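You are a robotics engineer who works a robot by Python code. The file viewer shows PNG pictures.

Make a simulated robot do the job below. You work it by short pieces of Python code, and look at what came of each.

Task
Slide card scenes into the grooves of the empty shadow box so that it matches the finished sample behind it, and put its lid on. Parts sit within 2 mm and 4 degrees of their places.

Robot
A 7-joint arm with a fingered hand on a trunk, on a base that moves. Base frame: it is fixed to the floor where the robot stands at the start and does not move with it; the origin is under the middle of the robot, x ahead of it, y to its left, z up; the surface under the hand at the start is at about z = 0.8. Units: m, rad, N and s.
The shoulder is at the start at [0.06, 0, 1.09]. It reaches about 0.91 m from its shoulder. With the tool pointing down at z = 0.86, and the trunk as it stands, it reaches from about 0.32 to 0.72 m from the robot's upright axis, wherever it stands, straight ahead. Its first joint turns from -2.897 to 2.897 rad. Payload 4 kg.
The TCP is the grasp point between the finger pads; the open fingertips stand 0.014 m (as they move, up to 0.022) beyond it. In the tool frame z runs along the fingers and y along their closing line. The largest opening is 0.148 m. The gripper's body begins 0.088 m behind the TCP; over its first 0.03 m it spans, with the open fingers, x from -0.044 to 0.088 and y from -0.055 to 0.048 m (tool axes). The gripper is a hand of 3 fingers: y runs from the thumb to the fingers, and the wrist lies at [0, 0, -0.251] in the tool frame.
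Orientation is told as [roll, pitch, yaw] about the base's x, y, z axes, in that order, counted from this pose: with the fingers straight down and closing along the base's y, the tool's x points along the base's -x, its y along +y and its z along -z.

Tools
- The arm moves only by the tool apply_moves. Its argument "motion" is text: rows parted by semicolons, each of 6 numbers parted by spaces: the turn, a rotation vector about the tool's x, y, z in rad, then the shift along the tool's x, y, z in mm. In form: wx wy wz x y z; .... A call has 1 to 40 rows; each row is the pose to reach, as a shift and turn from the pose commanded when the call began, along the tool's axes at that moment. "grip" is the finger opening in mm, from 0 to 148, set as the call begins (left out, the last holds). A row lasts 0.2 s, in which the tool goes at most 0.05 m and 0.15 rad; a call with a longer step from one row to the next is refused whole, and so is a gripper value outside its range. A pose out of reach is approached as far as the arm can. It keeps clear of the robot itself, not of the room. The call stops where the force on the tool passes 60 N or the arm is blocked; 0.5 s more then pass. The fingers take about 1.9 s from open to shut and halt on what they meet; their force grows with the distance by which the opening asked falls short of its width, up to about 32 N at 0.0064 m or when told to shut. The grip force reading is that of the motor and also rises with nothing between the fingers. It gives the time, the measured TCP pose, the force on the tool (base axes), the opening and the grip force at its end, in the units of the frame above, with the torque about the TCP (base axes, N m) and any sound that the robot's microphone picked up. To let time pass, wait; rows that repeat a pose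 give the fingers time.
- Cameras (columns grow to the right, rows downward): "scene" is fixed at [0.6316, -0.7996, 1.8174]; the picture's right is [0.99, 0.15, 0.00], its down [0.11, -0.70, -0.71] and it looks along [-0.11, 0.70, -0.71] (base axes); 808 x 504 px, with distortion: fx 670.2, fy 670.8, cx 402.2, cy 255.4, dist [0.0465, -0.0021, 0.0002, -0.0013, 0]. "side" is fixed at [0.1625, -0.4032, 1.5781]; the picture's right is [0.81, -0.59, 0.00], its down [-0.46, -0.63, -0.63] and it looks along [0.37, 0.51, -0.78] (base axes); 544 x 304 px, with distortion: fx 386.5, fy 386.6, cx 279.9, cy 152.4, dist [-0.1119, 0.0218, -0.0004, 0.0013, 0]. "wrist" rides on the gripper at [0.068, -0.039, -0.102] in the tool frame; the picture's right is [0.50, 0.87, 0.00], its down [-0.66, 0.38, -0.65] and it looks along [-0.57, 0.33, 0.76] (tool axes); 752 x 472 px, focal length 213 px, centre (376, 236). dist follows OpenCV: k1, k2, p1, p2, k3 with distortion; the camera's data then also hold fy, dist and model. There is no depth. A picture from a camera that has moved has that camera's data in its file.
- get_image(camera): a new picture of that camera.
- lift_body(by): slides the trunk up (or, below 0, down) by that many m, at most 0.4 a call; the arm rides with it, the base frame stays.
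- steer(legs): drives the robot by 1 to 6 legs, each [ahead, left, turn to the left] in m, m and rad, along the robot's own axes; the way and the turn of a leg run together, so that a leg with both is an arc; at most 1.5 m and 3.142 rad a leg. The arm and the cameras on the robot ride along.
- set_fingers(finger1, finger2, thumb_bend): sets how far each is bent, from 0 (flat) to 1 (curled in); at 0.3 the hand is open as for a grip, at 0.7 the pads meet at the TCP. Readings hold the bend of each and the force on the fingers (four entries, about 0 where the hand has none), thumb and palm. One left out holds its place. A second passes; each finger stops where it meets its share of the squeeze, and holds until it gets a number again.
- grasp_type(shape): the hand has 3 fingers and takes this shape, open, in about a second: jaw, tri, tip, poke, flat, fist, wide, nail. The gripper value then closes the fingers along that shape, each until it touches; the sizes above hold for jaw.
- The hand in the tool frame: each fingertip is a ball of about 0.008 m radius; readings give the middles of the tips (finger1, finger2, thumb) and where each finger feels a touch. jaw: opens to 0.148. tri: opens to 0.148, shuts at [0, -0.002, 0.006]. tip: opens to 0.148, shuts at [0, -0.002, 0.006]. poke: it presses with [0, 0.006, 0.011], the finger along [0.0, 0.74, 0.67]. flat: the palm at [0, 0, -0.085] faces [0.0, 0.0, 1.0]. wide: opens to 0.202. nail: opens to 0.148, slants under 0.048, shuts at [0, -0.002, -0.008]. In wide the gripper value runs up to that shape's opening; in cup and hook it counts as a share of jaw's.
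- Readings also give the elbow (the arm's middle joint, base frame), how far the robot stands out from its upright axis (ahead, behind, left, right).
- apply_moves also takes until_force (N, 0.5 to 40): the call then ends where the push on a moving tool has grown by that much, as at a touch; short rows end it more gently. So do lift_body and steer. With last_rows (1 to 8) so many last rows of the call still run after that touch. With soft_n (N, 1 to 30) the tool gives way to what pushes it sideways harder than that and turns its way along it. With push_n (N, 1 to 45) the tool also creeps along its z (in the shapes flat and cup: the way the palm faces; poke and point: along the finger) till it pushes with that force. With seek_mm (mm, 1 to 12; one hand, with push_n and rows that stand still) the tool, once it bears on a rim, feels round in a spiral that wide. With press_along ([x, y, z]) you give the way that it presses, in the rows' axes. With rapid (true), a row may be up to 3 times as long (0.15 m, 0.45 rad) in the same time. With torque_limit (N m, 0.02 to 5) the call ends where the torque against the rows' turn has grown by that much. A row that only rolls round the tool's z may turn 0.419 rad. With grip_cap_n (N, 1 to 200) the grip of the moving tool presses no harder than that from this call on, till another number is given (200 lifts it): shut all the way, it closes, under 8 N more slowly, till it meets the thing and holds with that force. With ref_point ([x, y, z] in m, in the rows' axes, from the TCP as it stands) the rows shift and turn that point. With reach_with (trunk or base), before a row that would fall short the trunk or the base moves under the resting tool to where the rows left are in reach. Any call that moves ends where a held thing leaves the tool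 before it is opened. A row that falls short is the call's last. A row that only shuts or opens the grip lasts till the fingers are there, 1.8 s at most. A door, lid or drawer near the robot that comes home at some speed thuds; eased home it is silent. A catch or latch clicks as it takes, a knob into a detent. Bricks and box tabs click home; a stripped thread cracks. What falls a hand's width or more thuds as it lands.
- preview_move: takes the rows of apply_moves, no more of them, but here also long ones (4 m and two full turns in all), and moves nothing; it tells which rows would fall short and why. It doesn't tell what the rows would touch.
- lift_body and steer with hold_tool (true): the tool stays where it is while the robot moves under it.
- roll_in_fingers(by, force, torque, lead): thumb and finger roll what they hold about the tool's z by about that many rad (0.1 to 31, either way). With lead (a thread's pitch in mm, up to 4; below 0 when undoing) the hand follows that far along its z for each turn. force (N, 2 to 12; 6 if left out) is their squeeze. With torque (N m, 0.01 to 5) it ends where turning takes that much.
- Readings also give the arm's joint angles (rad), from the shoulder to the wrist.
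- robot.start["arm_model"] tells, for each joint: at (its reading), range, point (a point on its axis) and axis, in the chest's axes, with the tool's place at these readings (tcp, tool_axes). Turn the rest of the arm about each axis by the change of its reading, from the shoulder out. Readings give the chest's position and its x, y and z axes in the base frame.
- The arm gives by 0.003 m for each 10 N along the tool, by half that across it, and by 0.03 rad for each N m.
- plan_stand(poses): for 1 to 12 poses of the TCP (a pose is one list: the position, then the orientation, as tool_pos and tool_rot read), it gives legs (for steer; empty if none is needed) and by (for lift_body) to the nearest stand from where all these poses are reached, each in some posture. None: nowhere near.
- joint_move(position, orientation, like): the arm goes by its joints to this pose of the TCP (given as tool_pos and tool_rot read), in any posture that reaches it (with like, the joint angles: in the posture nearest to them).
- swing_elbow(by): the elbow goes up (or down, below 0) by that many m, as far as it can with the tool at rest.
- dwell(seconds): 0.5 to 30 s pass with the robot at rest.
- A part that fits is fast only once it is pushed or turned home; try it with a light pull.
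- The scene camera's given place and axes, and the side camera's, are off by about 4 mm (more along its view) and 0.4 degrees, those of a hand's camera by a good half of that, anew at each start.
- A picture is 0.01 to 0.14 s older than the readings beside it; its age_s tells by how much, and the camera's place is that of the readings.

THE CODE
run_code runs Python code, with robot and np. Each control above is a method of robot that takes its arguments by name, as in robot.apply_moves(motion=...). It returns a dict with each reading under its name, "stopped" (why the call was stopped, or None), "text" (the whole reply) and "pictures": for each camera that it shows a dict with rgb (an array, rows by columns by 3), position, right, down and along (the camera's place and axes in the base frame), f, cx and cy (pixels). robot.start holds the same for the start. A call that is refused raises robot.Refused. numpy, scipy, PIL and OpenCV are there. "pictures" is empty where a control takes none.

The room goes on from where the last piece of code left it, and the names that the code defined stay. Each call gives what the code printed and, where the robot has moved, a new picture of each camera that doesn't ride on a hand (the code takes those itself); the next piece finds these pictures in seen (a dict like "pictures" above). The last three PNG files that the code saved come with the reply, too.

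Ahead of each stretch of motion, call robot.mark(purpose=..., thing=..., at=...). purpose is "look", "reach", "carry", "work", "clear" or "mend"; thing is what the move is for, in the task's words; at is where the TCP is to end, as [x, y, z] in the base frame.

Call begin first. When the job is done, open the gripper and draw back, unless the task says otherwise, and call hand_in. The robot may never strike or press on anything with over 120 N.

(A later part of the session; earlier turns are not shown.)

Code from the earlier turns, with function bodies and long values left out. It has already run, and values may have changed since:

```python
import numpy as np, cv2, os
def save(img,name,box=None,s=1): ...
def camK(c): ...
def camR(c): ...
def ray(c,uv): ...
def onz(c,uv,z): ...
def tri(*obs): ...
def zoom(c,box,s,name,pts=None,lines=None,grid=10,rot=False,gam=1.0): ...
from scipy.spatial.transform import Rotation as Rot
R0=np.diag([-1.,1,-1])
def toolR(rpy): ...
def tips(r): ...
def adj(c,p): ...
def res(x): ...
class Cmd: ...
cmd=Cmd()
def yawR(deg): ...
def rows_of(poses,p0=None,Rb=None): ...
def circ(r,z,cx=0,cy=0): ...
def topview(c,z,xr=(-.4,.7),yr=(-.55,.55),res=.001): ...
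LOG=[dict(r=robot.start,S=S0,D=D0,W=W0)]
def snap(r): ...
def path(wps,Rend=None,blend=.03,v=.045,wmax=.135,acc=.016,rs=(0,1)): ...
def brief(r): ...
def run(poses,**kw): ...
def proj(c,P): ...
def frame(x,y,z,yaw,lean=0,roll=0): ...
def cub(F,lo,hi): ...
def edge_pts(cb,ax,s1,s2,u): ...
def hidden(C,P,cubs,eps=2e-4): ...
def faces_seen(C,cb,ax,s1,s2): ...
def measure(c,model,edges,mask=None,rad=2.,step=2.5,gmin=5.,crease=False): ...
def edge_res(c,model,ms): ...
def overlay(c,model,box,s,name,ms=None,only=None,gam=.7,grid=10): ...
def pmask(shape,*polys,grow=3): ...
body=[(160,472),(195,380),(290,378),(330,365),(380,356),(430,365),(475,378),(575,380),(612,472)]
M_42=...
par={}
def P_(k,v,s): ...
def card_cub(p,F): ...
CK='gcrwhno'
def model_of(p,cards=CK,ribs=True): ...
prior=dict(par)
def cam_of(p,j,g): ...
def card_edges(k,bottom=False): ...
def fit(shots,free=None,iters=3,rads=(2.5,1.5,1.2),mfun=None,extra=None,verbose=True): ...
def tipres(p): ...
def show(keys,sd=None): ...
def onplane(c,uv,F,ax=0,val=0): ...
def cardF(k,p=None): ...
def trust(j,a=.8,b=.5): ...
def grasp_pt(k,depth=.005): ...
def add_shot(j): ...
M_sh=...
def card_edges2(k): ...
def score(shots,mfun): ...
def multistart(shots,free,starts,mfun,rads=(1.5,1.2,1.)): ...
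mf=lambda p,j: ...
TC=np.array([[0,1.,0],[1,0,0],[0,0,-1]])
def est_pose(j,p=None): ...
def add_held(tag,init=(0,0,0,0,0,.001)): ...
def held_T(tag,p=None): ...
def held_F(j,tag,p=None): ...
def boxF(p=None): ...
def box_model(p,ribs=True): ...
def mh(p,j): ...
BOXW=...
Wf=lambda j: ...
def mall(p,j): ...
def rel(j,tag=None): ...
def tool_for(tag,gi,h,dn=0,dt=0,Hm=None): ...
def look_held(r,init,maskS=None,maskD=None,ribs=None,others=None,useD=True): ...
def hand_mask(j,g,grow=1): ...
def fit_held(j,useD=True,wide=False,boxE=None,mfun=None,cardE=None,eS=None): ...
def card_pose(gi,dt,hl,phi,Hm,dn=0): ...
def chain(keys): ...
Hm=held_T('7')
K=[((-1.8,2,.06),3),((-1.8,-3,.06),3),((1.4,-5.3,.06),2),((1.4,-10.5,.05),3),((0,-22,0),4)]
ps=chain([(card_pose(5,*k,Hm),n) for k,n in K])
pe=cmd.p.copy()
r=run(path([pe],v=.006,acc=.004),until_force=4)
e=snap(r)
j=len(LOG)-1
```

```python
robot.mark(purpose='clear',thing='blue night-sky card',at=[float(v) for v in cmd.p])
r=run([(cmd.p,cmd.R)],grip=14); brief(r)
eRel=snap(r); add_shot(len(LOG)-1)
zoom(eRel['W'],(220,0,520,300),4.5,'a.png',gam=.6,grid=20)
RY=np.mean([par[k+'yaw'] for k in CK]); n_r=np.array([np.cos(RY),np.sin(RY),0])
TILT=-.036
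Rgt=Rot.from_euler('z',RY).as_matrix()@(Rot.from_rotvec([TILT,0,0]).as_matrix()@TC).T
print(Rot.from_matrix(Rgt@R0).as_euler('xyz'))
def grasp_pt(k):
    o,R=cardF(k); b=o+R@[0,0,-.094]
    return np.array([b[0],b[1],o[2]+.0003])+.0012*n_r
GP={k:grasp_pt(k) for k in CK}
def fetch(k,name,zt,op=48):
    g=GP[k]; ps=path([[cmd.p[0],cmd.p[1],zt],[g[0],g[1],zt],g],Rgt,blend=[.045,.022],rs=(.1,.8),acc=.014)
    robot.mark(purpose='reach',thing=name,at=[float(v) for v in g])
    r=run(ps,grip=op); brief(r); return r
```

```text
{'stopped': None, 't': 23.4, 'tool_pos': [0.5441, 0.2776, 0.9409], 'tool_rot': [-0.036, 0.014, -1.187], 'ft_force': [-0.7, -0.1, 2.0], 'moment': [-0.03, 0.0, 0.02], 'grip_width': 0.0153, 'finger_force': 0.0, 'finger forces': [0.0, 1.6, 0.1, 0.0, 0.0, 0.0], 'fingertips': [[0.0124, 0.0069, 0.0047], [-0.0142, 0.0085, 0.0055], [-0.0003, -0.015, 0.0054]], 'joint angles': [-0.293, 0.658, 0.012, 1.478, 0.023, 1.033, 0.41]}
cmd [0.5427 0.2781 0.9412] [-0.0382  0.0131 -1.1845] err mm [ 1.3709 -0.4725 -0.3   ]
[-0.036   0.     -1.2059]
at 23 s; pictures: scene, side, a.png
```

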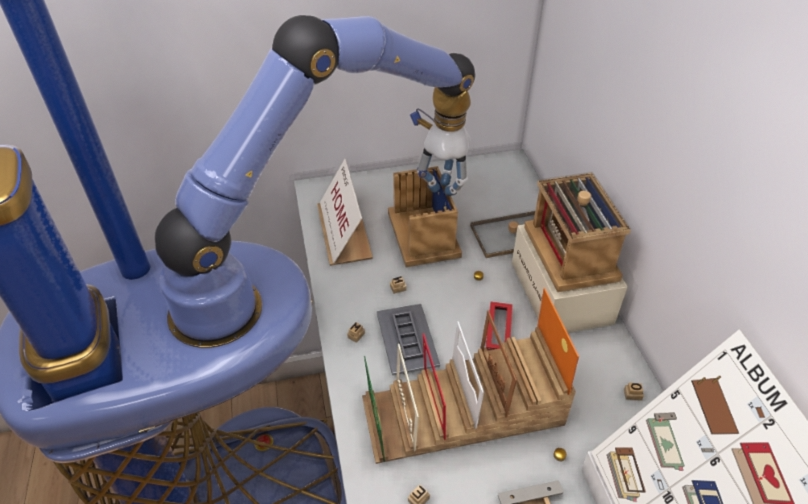

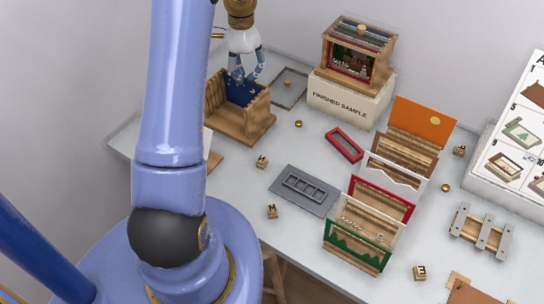

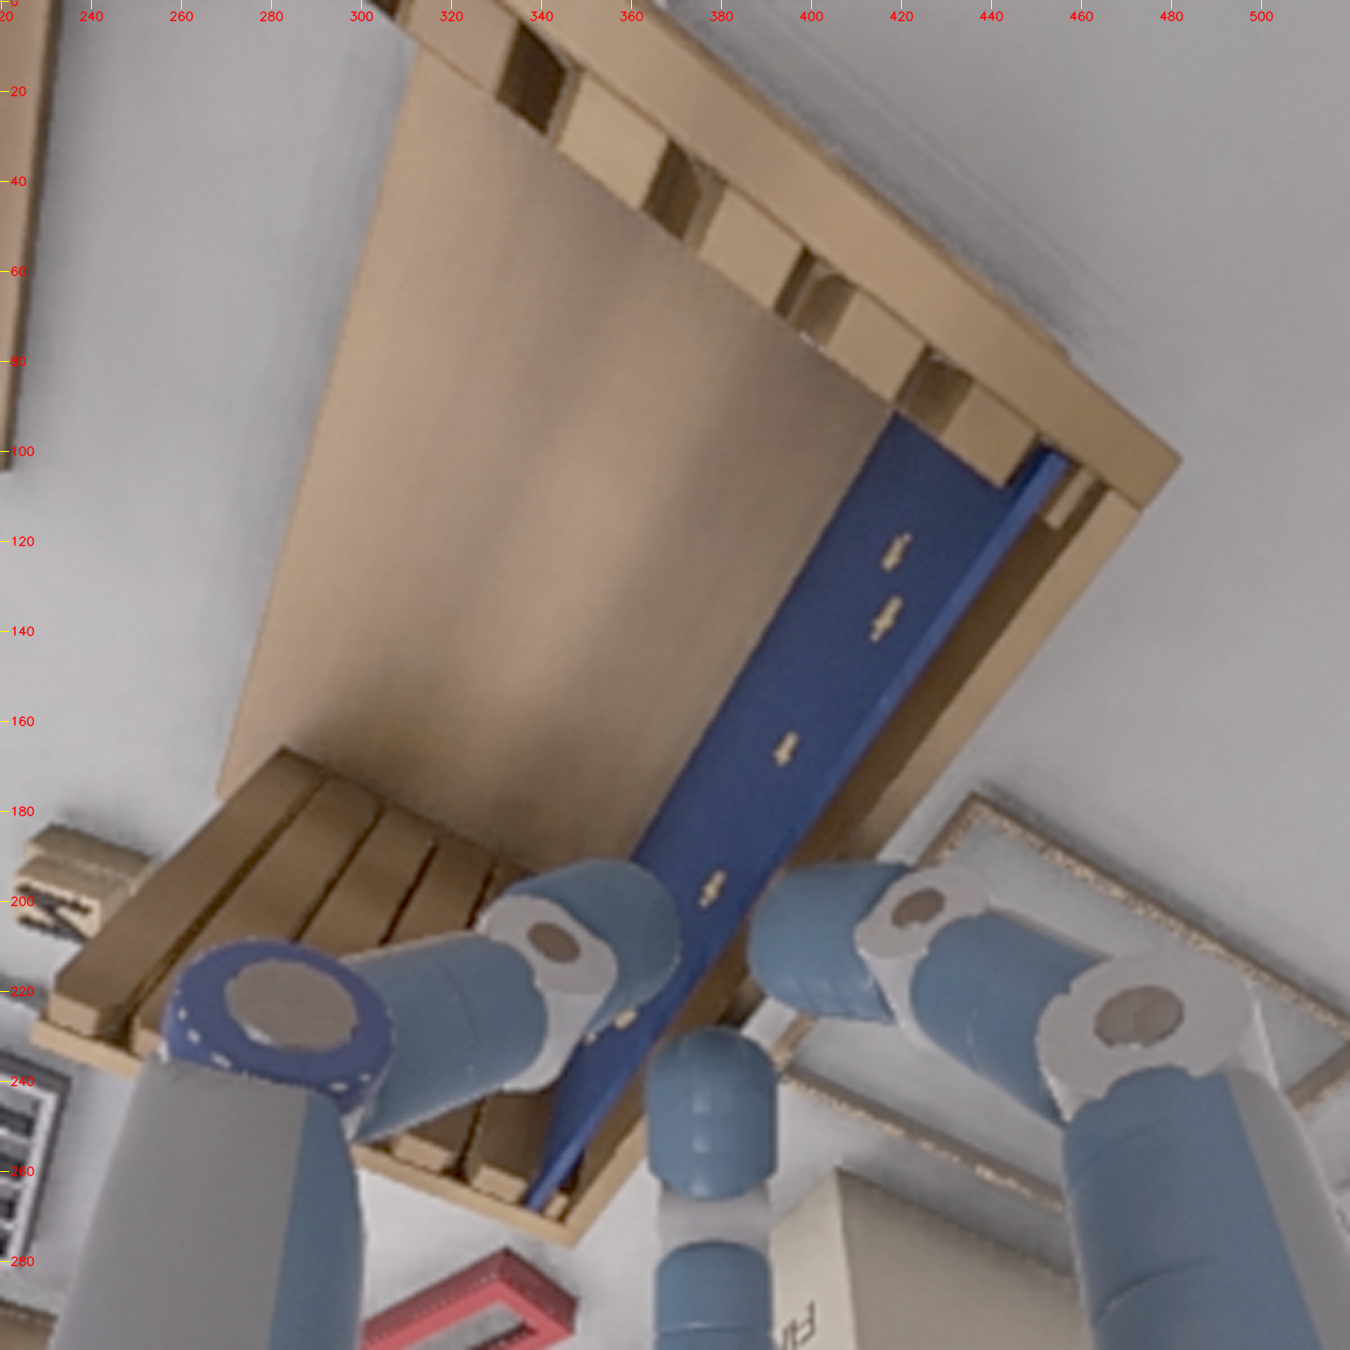

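```python
M_15=pmask((472,752),body,[(256,222),(275,208),(298,211),(326,204),(340,194),(358,190),(372,205),(368,222),(345,240),(300,255),(300,300),(293,380),(205,380),(215,352),(255,238)],
  [(385,208),(397,191),(435,191),(445,203),(480,210),(500,225),(550,358),(560,380),(475,380),(452,250),(415,228),(392,225)],[(362,240),(378,226),(393,240),(398,362),(360,362)])
def add_seat(gi):
    ks=['T%d_%d'%(gi,i) for i in range(6)]
    for k,v,s in zip(ks,(0,0,-.004,0,0,0),(.001,.001,.004,.005,.01,.005)): P_(k,v,s); prior[k]=v
    return ks
SEAT=[5]; ks=add_seat(5)
def seat_F(gi,p):
    o,R=boxF(p); v=[p['T%d_%d'%(gi,i)] for i in range(6)]
    return o+R@[p['g0']+gi*p['gp']+v[0],v[1],v[2]],R@Rot.from_euler('ZYX',v[3:]).as_matrix()
def mseat(p,j,held=None):
    m=box_model(p)
    for gi in SEAT: m['T%d'%gi]=card_cub(p,seat_F(gi,p))
    return m
def seatE(gi): return [('T%d'%gi,1,s,1,True) for s in(0,1)]+[('T%d'%gi,0,s,1,True) for s in(0,1)]+[('T%d'%gi,1,0,0,False)]
BOXW2=BOXW+[('Bb',1,0,1,True),('Bb',1,1,1,True)]
j=10
MS,sd,s=multistart([(j,'W',BOXW,M_15)],Wf(j),[{Wf(j)[4]:a,Wf(j)[3]:b,Wf(j)[5]:c_} for a in(-.001,0,.001) for b in(-.001,0,.001) for c_ in(0,.001)],mseat,rads=(2.5,1.5,1.)); show(Wf(j))
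MS,sd,s=multistart([(j,'W',seatE(5),M_15)],ks,[{ks[2]:a} for a in(-.002,0,.002)],mseat,rads=(2.5,1.5,1.)); show(ks,sd)
MS,sd=fit([(j,'W',BOXW2+seatE(5),M_15)],free=Wf(j)+ks+['bt','rd','rz','gw','g0','bb','cw','ct'],mfun=mseat,rads=(1.5,1.2,1.)); show(Wf(j)+ks+['bt','rd','rz','gw','g0','bb','cw','ct','bW'],sd)
overlay(cam_of(par,j,'W'),mseat(par,j),(220,0,520,300),4.5,'a.png',grid=20)
zoom(LOG[j]['W'],(385,45,490,135),13,'b.png',gam=.6)
```

```text
W10_0 -0.0008; W10_1 0.0000; W10_2 0.0011; W10_3 -0.0003; W10_4 -0.0001; W10_5 0.0008
T5_0 0.0005±0.0007; T5_1 -0.0000±0.0010; T5_2 -0.0012±0.0023; T5_3 -0.0002±0.0018; T5_4 0.0016±0.0035; T5_5 0.0001±0.0047
10 W 564 median px 0.04
W10_0 -0.0003±0.0008; W10_1 0.0001±0.0009; W10_2 0.0012±0.0004; W10_3 -0.0004±0.0001; W10_4 -0.0001±0.0001; W10_5 0.0008±0.0001; T5_0 0.0005±0.0007; T5_1 -0.0000±0.0010; T5_2 -0.0009±0.0023; T5_3 -0.0002±0.0019; T5_4 0.0014±0.0036; T5_5 0.0001±0.0047; bt 0.0053±0.0001; rd 0.0062±0.0001; rz 0.0009±0.0001; gw 0.0065±0.0000; g0 -0.0377±0.0001; bb 0.0048±0.0001; cw 0.1400±0.0020; ct 0.0021±0.0001; bW 0.1519
at 23 s; pictures: a.png, b.png
```

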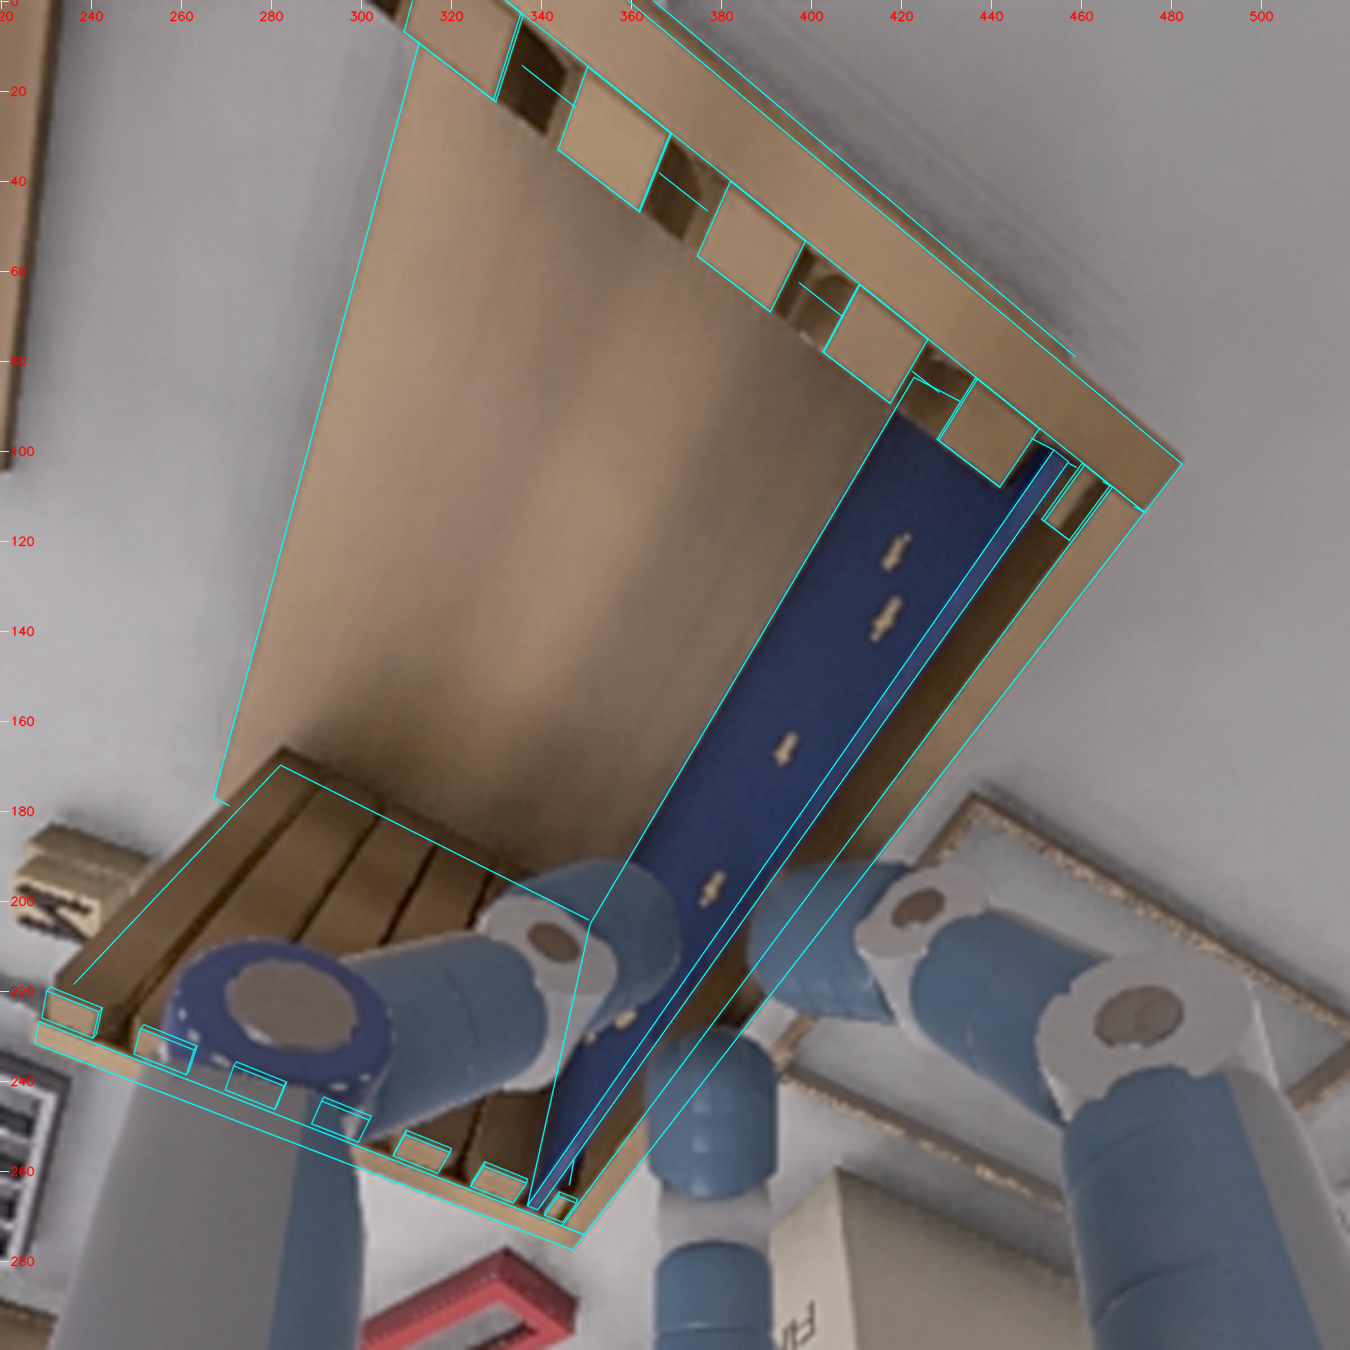

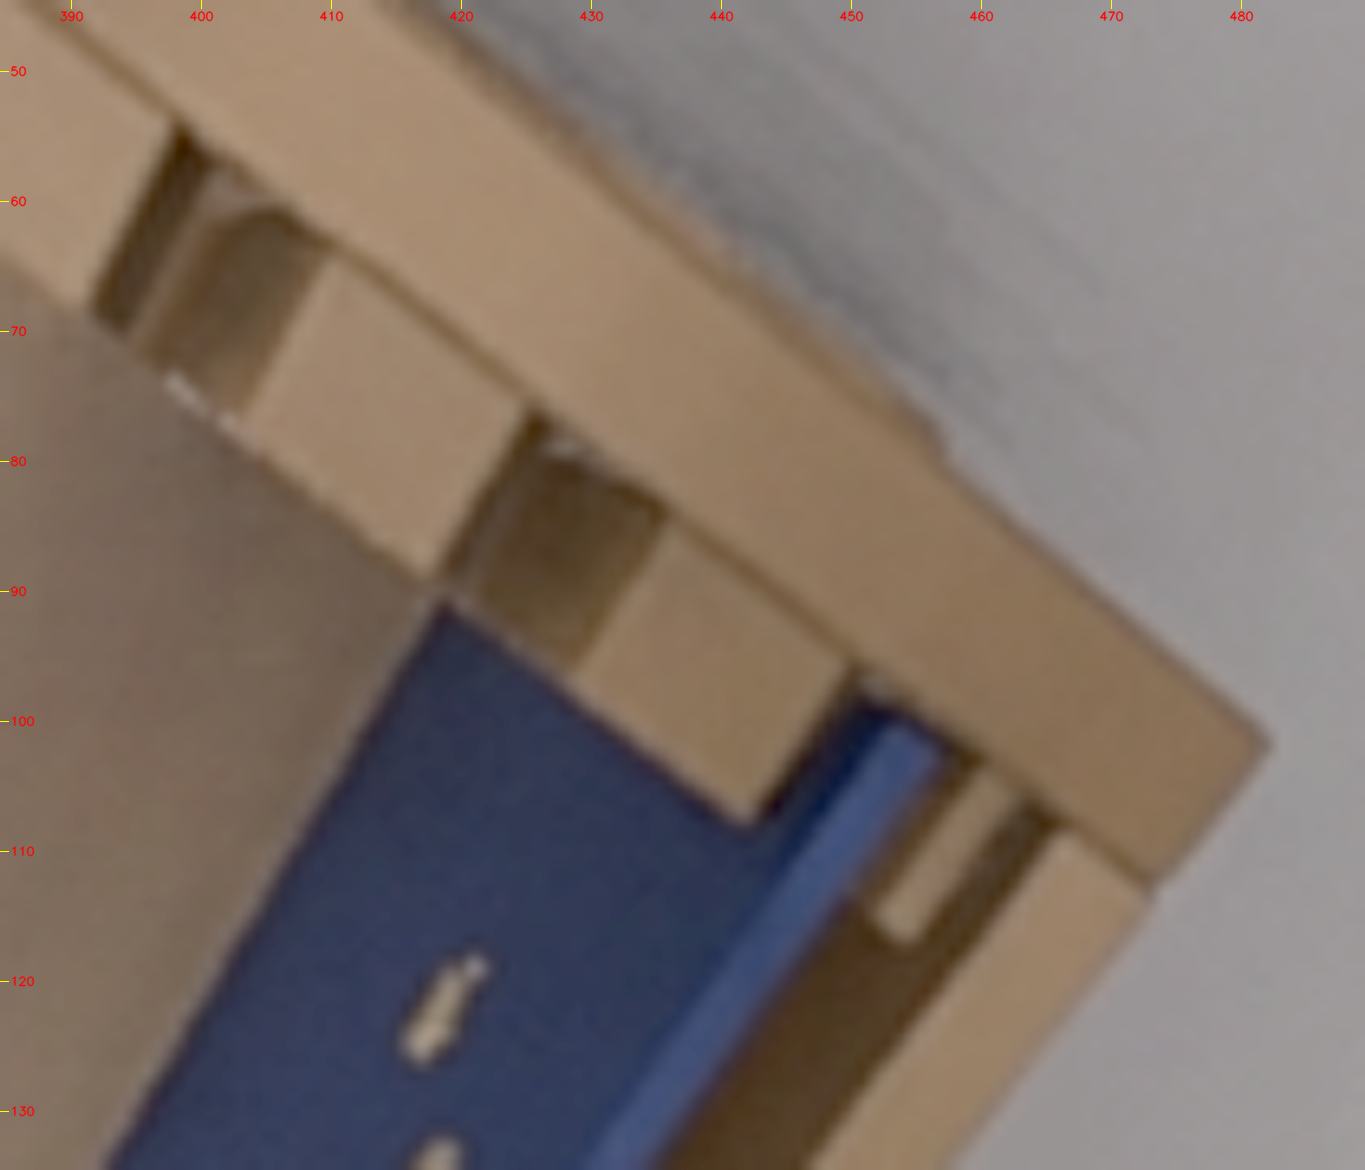

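```python
par['cw']=.1393
def fetch(k,name,zt,op=48):
    g=GP[k]; ps=path([[cmd.p[0],cmd.p[1],zt],[g[0],g[1],zt],g],Rgt,blend=[.045,.022],rs=(.1,.8),acc=.014)
    robot.mark(purpose='reach',thing=name,at=[float(v) for v in g])
    r=run(ps,grip=op); brief(r); return r
r=fetch('w','white mountain card',1.008)
e=snap(r); j=len(LOG)-1; add_shot(j)
rest='gcrwho'
mrack=lambda p,j:model_of(p,cards=rest,ribs=False)
def rack_pose(j,mask):
    E=sum([card_edges2(k) for k in rest],[])
    MS,sd,s=multistart([(j,'W',E,mask)],Wf(j),[{Wf(j)[3]:a,Wf(j)[4]:b} for a in(-.001,0,.001) for b in (-.001,.001)],mrack); show(Wf(j))
    p,R=est_pose(j); print('est-cmd mm',(p-cmd.p)*1000,'n',(p-cmd.p)@n_r*1000,'rot',Rot.from_matrix(R@cmd.R.T).as_rotvec())
rack_pose(j,M_42)
overlay(cam_of(par,j,'W'),mrack(par,j),(0,0,752,400),2,'a.png',grid=40)
zoom(e['S'],(380,155,480,275),10,'b.png',gam=.7)
zoom(e['S'],(420,280,540,440),8,'c.png',gam=.8)
```

```text
{'stopped': None, 't': 27.1, 'tool_pos': [0.6281, -0.161, 0.9576], 'tool_rot': [-0.036, 0.003, -1.202], 'ft_force': [-0.5, -0.1, 0.5], 'moment': [0.02, 0.01, 0.01], 'grip_width': 0.0478, 'finger_force': 0.1, 'finger forces': [0.1, 0.0, 0.0, 0.0, 0.1, 0.0], 'fingertips': [[0.0269, 0.016, 0.0063], [-0.0279, 0.0162, 0.0054], [-0.0006, -0.0327, 0.0061]], 'joint angles': [0.464, 0.452, -0.206, 1.789, 0.091, 0.944, -0.571]}
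cmd [ 0.6292 -0.1608  0.9572] [-0.036   0.     -1.2059] err mm [-1.0893 -0.2285  0.3785]
W11_0 0.0005; W11_1 0.0022; W11_2 0.0001; W11_3 -0.0001; W11_4 0.0012; W11_5 0.0013
est-cmd mm [-1.2252  0.9486  1.7063] n -0.8060567735853477 rot [0.0033 0.0032 0.004 ]
at 27 s; pictures: scene, side, a.png, b.png, c.png
```

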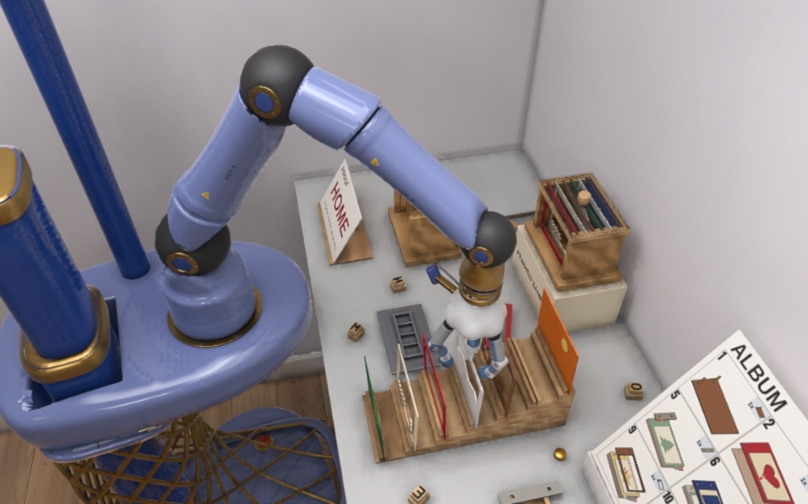

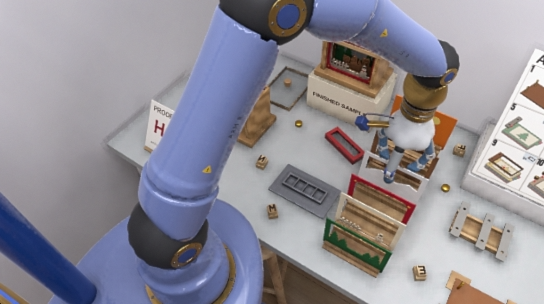

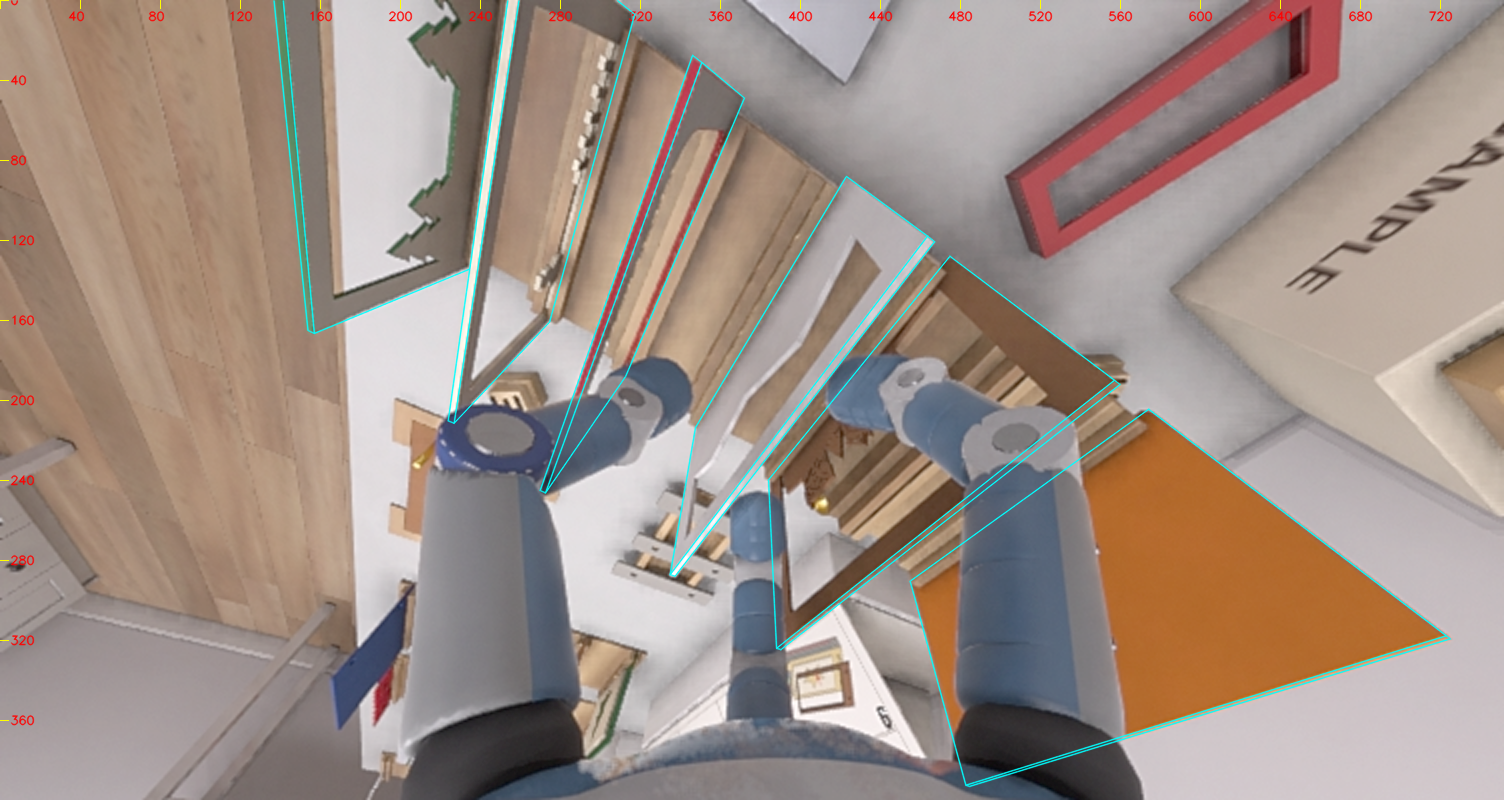

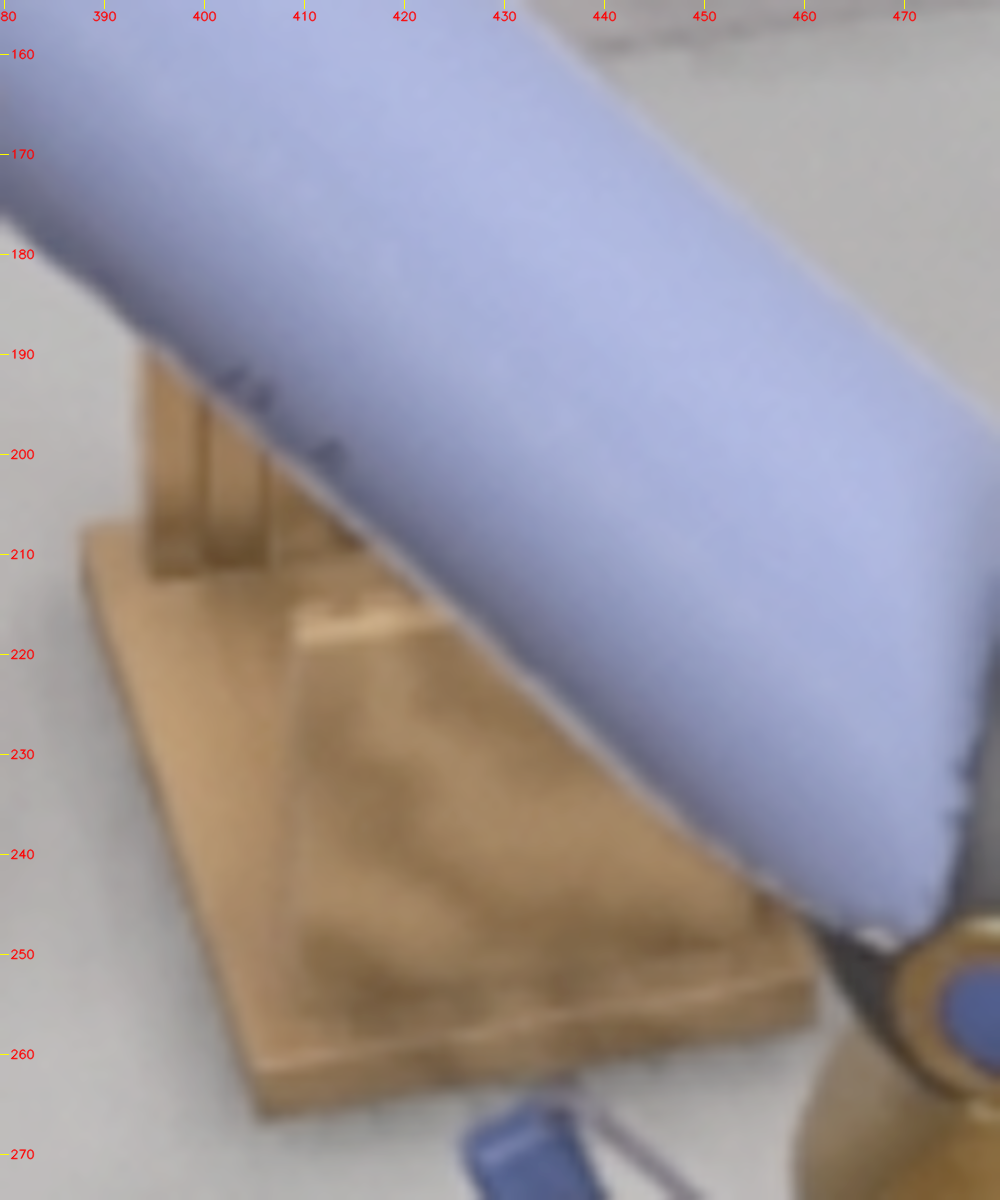

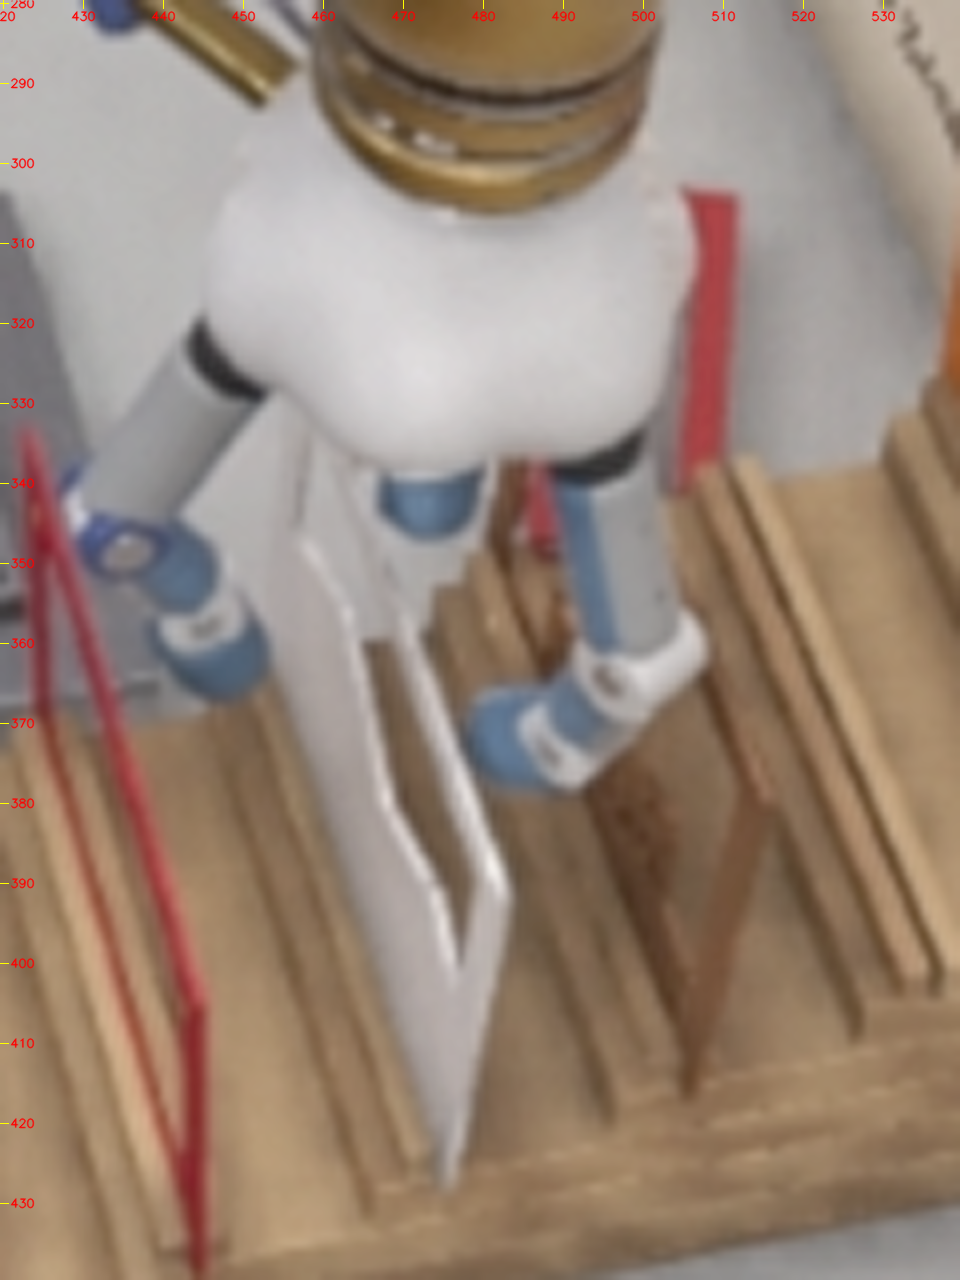

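```python
def pinch(name,j,k,a=.7):
    p,R=est_pose(j); d=(GP[k]-p)*a; cmd.p=cmd.p+0*d
    tgt=cmd.p+d
    robot.mark(purpose='reach',thing=name,at=[float(v) for v in GP[k]])
    r=run([(tgt,cmd.R)]*3,grip=0,grip_cap_n=12); cmd.p=GP[k]+.3*(cmd.p-GP[k]); brief(r); print(r.get('touch'))
    if r['finger_force']<11: r=robot.dwell(seconds=.5); brief(r); print(r.get('touch'))
    return r
r=pinch('white mountain card',j,'w')
e=snap(r); j=len(LOG)-1; add_shot(j)
rest='gcrho'; rack_pose(j,M_sh)
zoom(e['W'],(310,70,490,300),6,'a.png',gam=.7)
```

```text
{'stopped': None, 't': 28.2, 'tool_pos': [0.6295, -0.1618, 0.9556], 'tool_rot': [-0.036, 0.003, -1.202], 'ft_force': [0.3, -0.7, 0.1], 'moment': [-0.02, -0.02, 0.02], 'grip_width': 0.0236, 'finger_force': 0.1, 'finger forces': [0.0, 0.2, 0.1, 0.1, 0.1, 0.1], 'fingertips': [[0.0161, 0.0088, 0.0053], [-0.0204, 0.0119, 0.0063], [0.0001, -0.0192, 0.0066]], 'joint angles': [0.464, 0.454, -0.206, 1.791, 0.091, 0.939, -0.571]}
cmd [ 0.6294 -0.161   0.9569] [-0.036   0.     -1.2059] err mm [ 0.0534 -0.8293 -1.2631]
None
{'stopped': None, 't': 29.0, 'tool_pos': [0.6294, -0.1617, 0.9558], 'tool_rot': [-0.036, 0.003, -1.202], 'ft_force': [0.2, -0.5, 0.4], 'moment': [0.0, 0.03, -0.03], 'grip_width': 0.0037, 'finger_force': 0.1, 'finger forces': [0.8, 0.2, 0.0, 0.0, 0.9, 0.0], 'fingertips': [[0.0084, 0.0063, 0.007], [-0.0111, 0.0072, 0.0065], [0.0001, -0.0099, 0.0069]], 'joint angles': [0.464, 0.454, -0.206, 1.791, 0.091, 0.941, -0.571]}
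cmd [ 0.6294 -0.161   0.9569] [-0.036   0.     -1.2059] err mm [-0.0466 -0.7293 -1.0631]
[[0.0086, -0.001, 0.0067], None, [0.0001, -0.0022, 0.0058]]
W12_0 0.0002; W12_1 0.0022; W12_2 0.0018; W12_3 -0.0001; W12_4 0.0014; W12_5 -0.0005
est-cmd mm [-0.1644  0.6398 -1.5698] n 0.07466441119410941 rot [0.003  0.0032 0.0057]
at 29 s; pictures: scene, side, a.png
```

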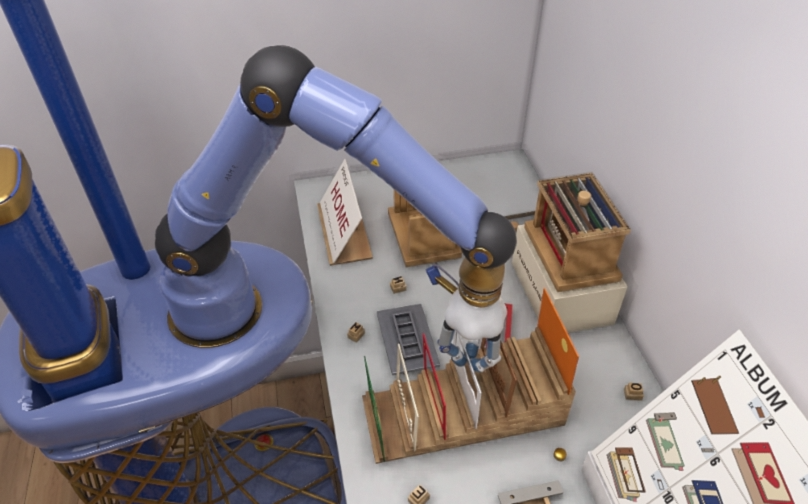

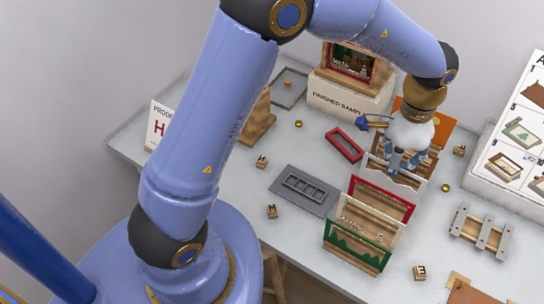

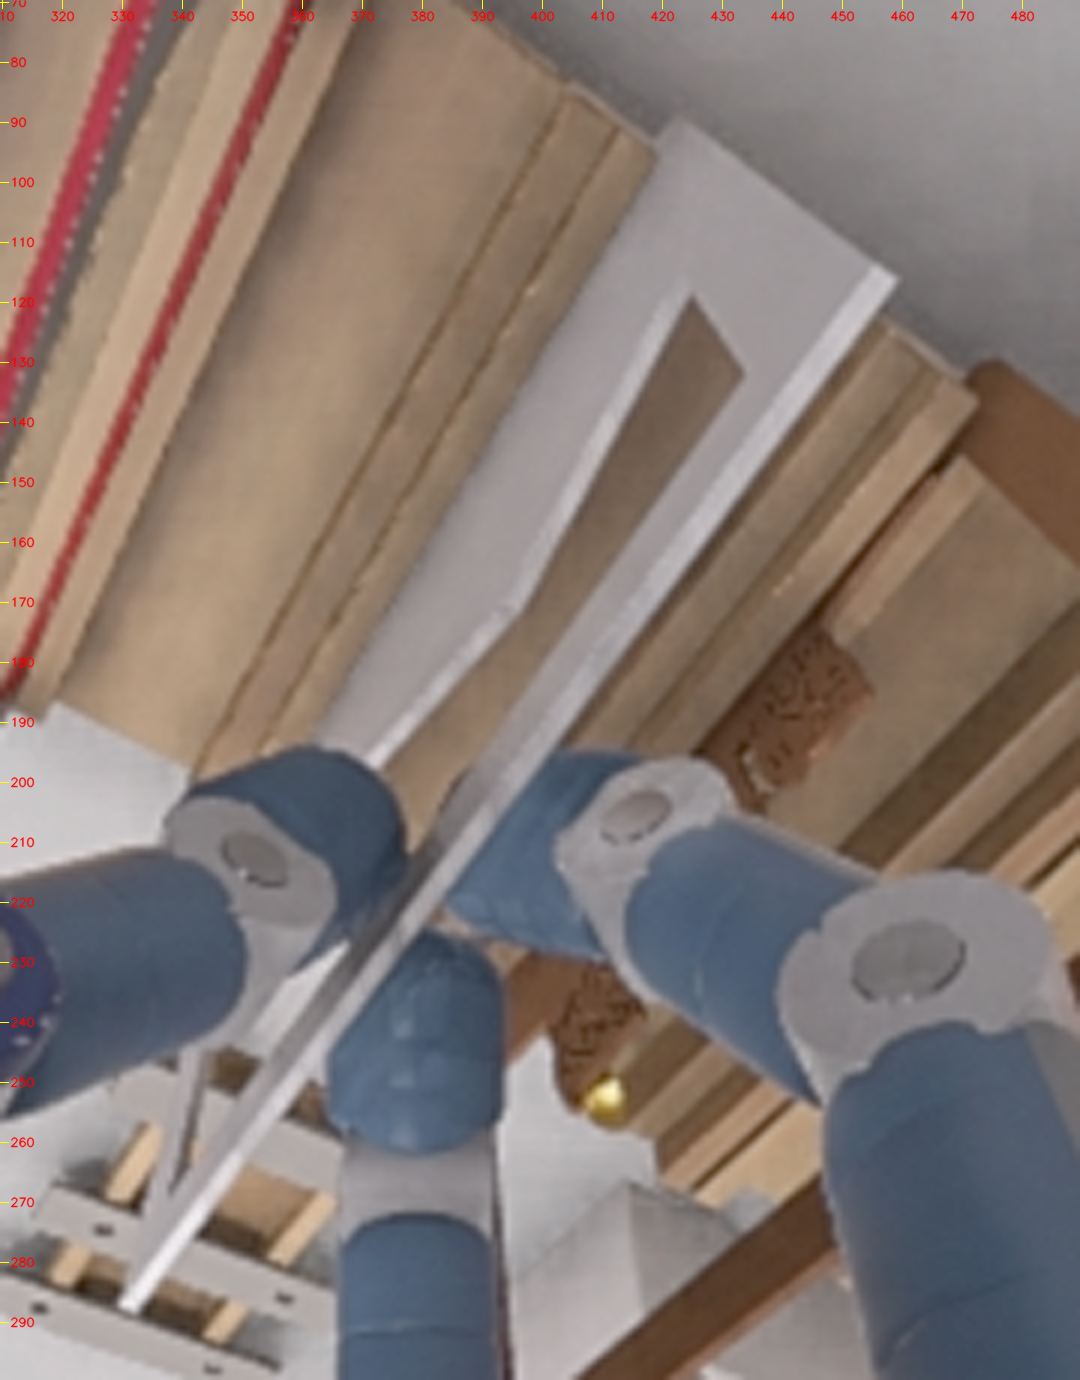

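```python
r=run([(cmd.p,cmd.R)]*2,grip=0,grip_cap_n=12); brief(r); print(r.get('touch'))
e=snap(r); j=len(LOG)-1; add_shot(j); rack_pose(j,M_sh)
def predict_held(j,k):
    tp,R=est_pose(j); o,Rc=cardF(k); b=o+Rc@[0,0,-.094]; top=np.array([b[0],b[1],o[2]]); h=R.T@(top-tp)
    rc=Rot.from_matrix(R.T@Rot.from_euler('z',RY).as_matrix()@TC.T).as_rotvec()
    return [TILT,rc[1],.004,h[0],-.0012,h[2]]
def Hm_of(h): return np.array(h[3:]),Rot.from_rotvec(h[:3]).as_matrix()@TC
h0=predict_held(j,'w'); print(np.array(h0))
def carry(name,gi,h0,zt,hl=7):
    pt,Rt=card_pose(gi,-1.8,hl,.06,Hm_of(h0))
    ps=path([[cmd.p[0],cmd.p[1],zt],[pt[0],pt[1],zt],pt],Rt,blend=[min(.05,zt-cmd.p[2]-.02),.03],rs=(.2,.85),acc=.012)
    robot.mark(purpose='carry',thing=name,at=[float(v) for v in pt])
    r=run(ps+[ps[-1]]); brief(r); print(r.get('touch')); return r
def mhs(p,j):
    m=mseat(p,j); m['H']=card_cub(p,held_F(j,str(j),p)); return m
if r['finger_force']>10.5:
    trust(j,.5,.3)
    r=carry('white mountain card',4,h0,1.068)
    j,fr=look_held(r,h0); fit_held(j,mfun=mhs,wide=True)
    overlay(cam_of(par,j,'W'),mhs(par,j),(250,0,480,300),5,'a.png')
    zoom(LOG[j]['W'],(380,50,470,130),14,'b.png',gam=.55)
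    overlay(cam_of(par,j,'S'),mhs(par,j),(380,110,480,275),8,'c.png')
```

```text
{'stopped': None, 't': 29.9, 'tool_pos': [0.6295, -0.1618, 0.9556], 'tool_rot': [-0.036, 0.003, -1.202], 'ft_force': [0.7, 0.7, -0.2], 'moment': [0.03, 0.0, 0.02], 'grip_width': 0.0031, 'finger_force': 12.1, 'finger forces': [0.0, 0.0, 0.1, 0.0, 10.1, 0.0], 'fingertips': [[0.0048, 0.0042, 0.0047], [-0.0056, 0.0042, 0.0054], [0.0, -0.0087, 0.0054]], 'joint angles': [0.464, 0.454, -0.206, 1.791, 0.091, 0.939, -0.571]}
cmd [ 0.6294 -0.161   0.9569] [-0.036   0.     -1.2059] err mm [ 0.0534 -0.8293 -1.2631]
[None, None, [0.0001, -0.0036, 0.0056]]
W13_0 0.0000; W13_1 0.0022; W13_2 0.0018; W13_3 -0.0001; W13_4 0.0013; W13_5 -0.0006
est-cmd mm [-0.0782  0.4943 -1.8344] n 0.1033656544325615 rot [0.0028 0.0033 0.0058]
[-0.036  -0.0037  0.004  -0.0002 -0.0012 -0.0018]
{'stopped': None, 't': 33.8, 'tool_pos': [0.5279, 0.2785, 1.036], 'tool_rot': [-0.036, -0.057, -1.189], 'ft_force': [0.1, -0.2, -0.1], 'moment': [0.01, -0.03, 0.02], 'grip_width': 0.003, 'finger_force': 12.3, 'finger forces': [0.1, 0.0, 0.0, 0.0, 10.2, 0.0], 'fingertips': [[0.0051, 0.0032, 0.005], [-0.0063, 0.0027, 0.0044], [0.0, -0.0087, 0.0054]], 'joint angles': [-0.309, 0.557, 0.066, 1.349, -0.072, 1.299, 0.51]}
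cmd [0.5262 0.2779 1.0355] [-0.0362 -0.0562 -1.1869] err mm [1.7479 0.5872 0.4665]
[None, None, [0.0005, -0.0037, 0.0049]]
14 W 459 median px 0.08
14 S 54 median px 0.12
14 D 45 median px 0.23
H14_0 -0.0154±0.0013; H14_1 0.0141±0.0028; H14_2 0.0043±0.0014; H14_3 -0.0001±0.0002; H14_4 -0.0007±0.0001; H14_5 0.0012±0.0003; W14_0 0.0011±0.0010; W14_1 0.0002±0.0010; W14_2 0.0024±0.0009; W14_3 -0.0015±0.0001; W14_4 0.0005±0.0001; W14_5 0.0000±0.0001
in box frame, mm: lower left [21.02 70.81  5.6 ] lower right [ 20.96 -69.07  11.47] top mid [ 23.06   5.17 110.92] yaw,lean,roll [-0.0013  0.0202 -0.042 ] grooves [-37.7 -22.8  -7.8   7.1  22.1  37. ]
est-cmd mm [0.2313 1.0502 0.4675] rot [ 0.0005 -0.0003  0.0003]
at 34 s; pictures: scene, side, a.png, b.png, c.png
```

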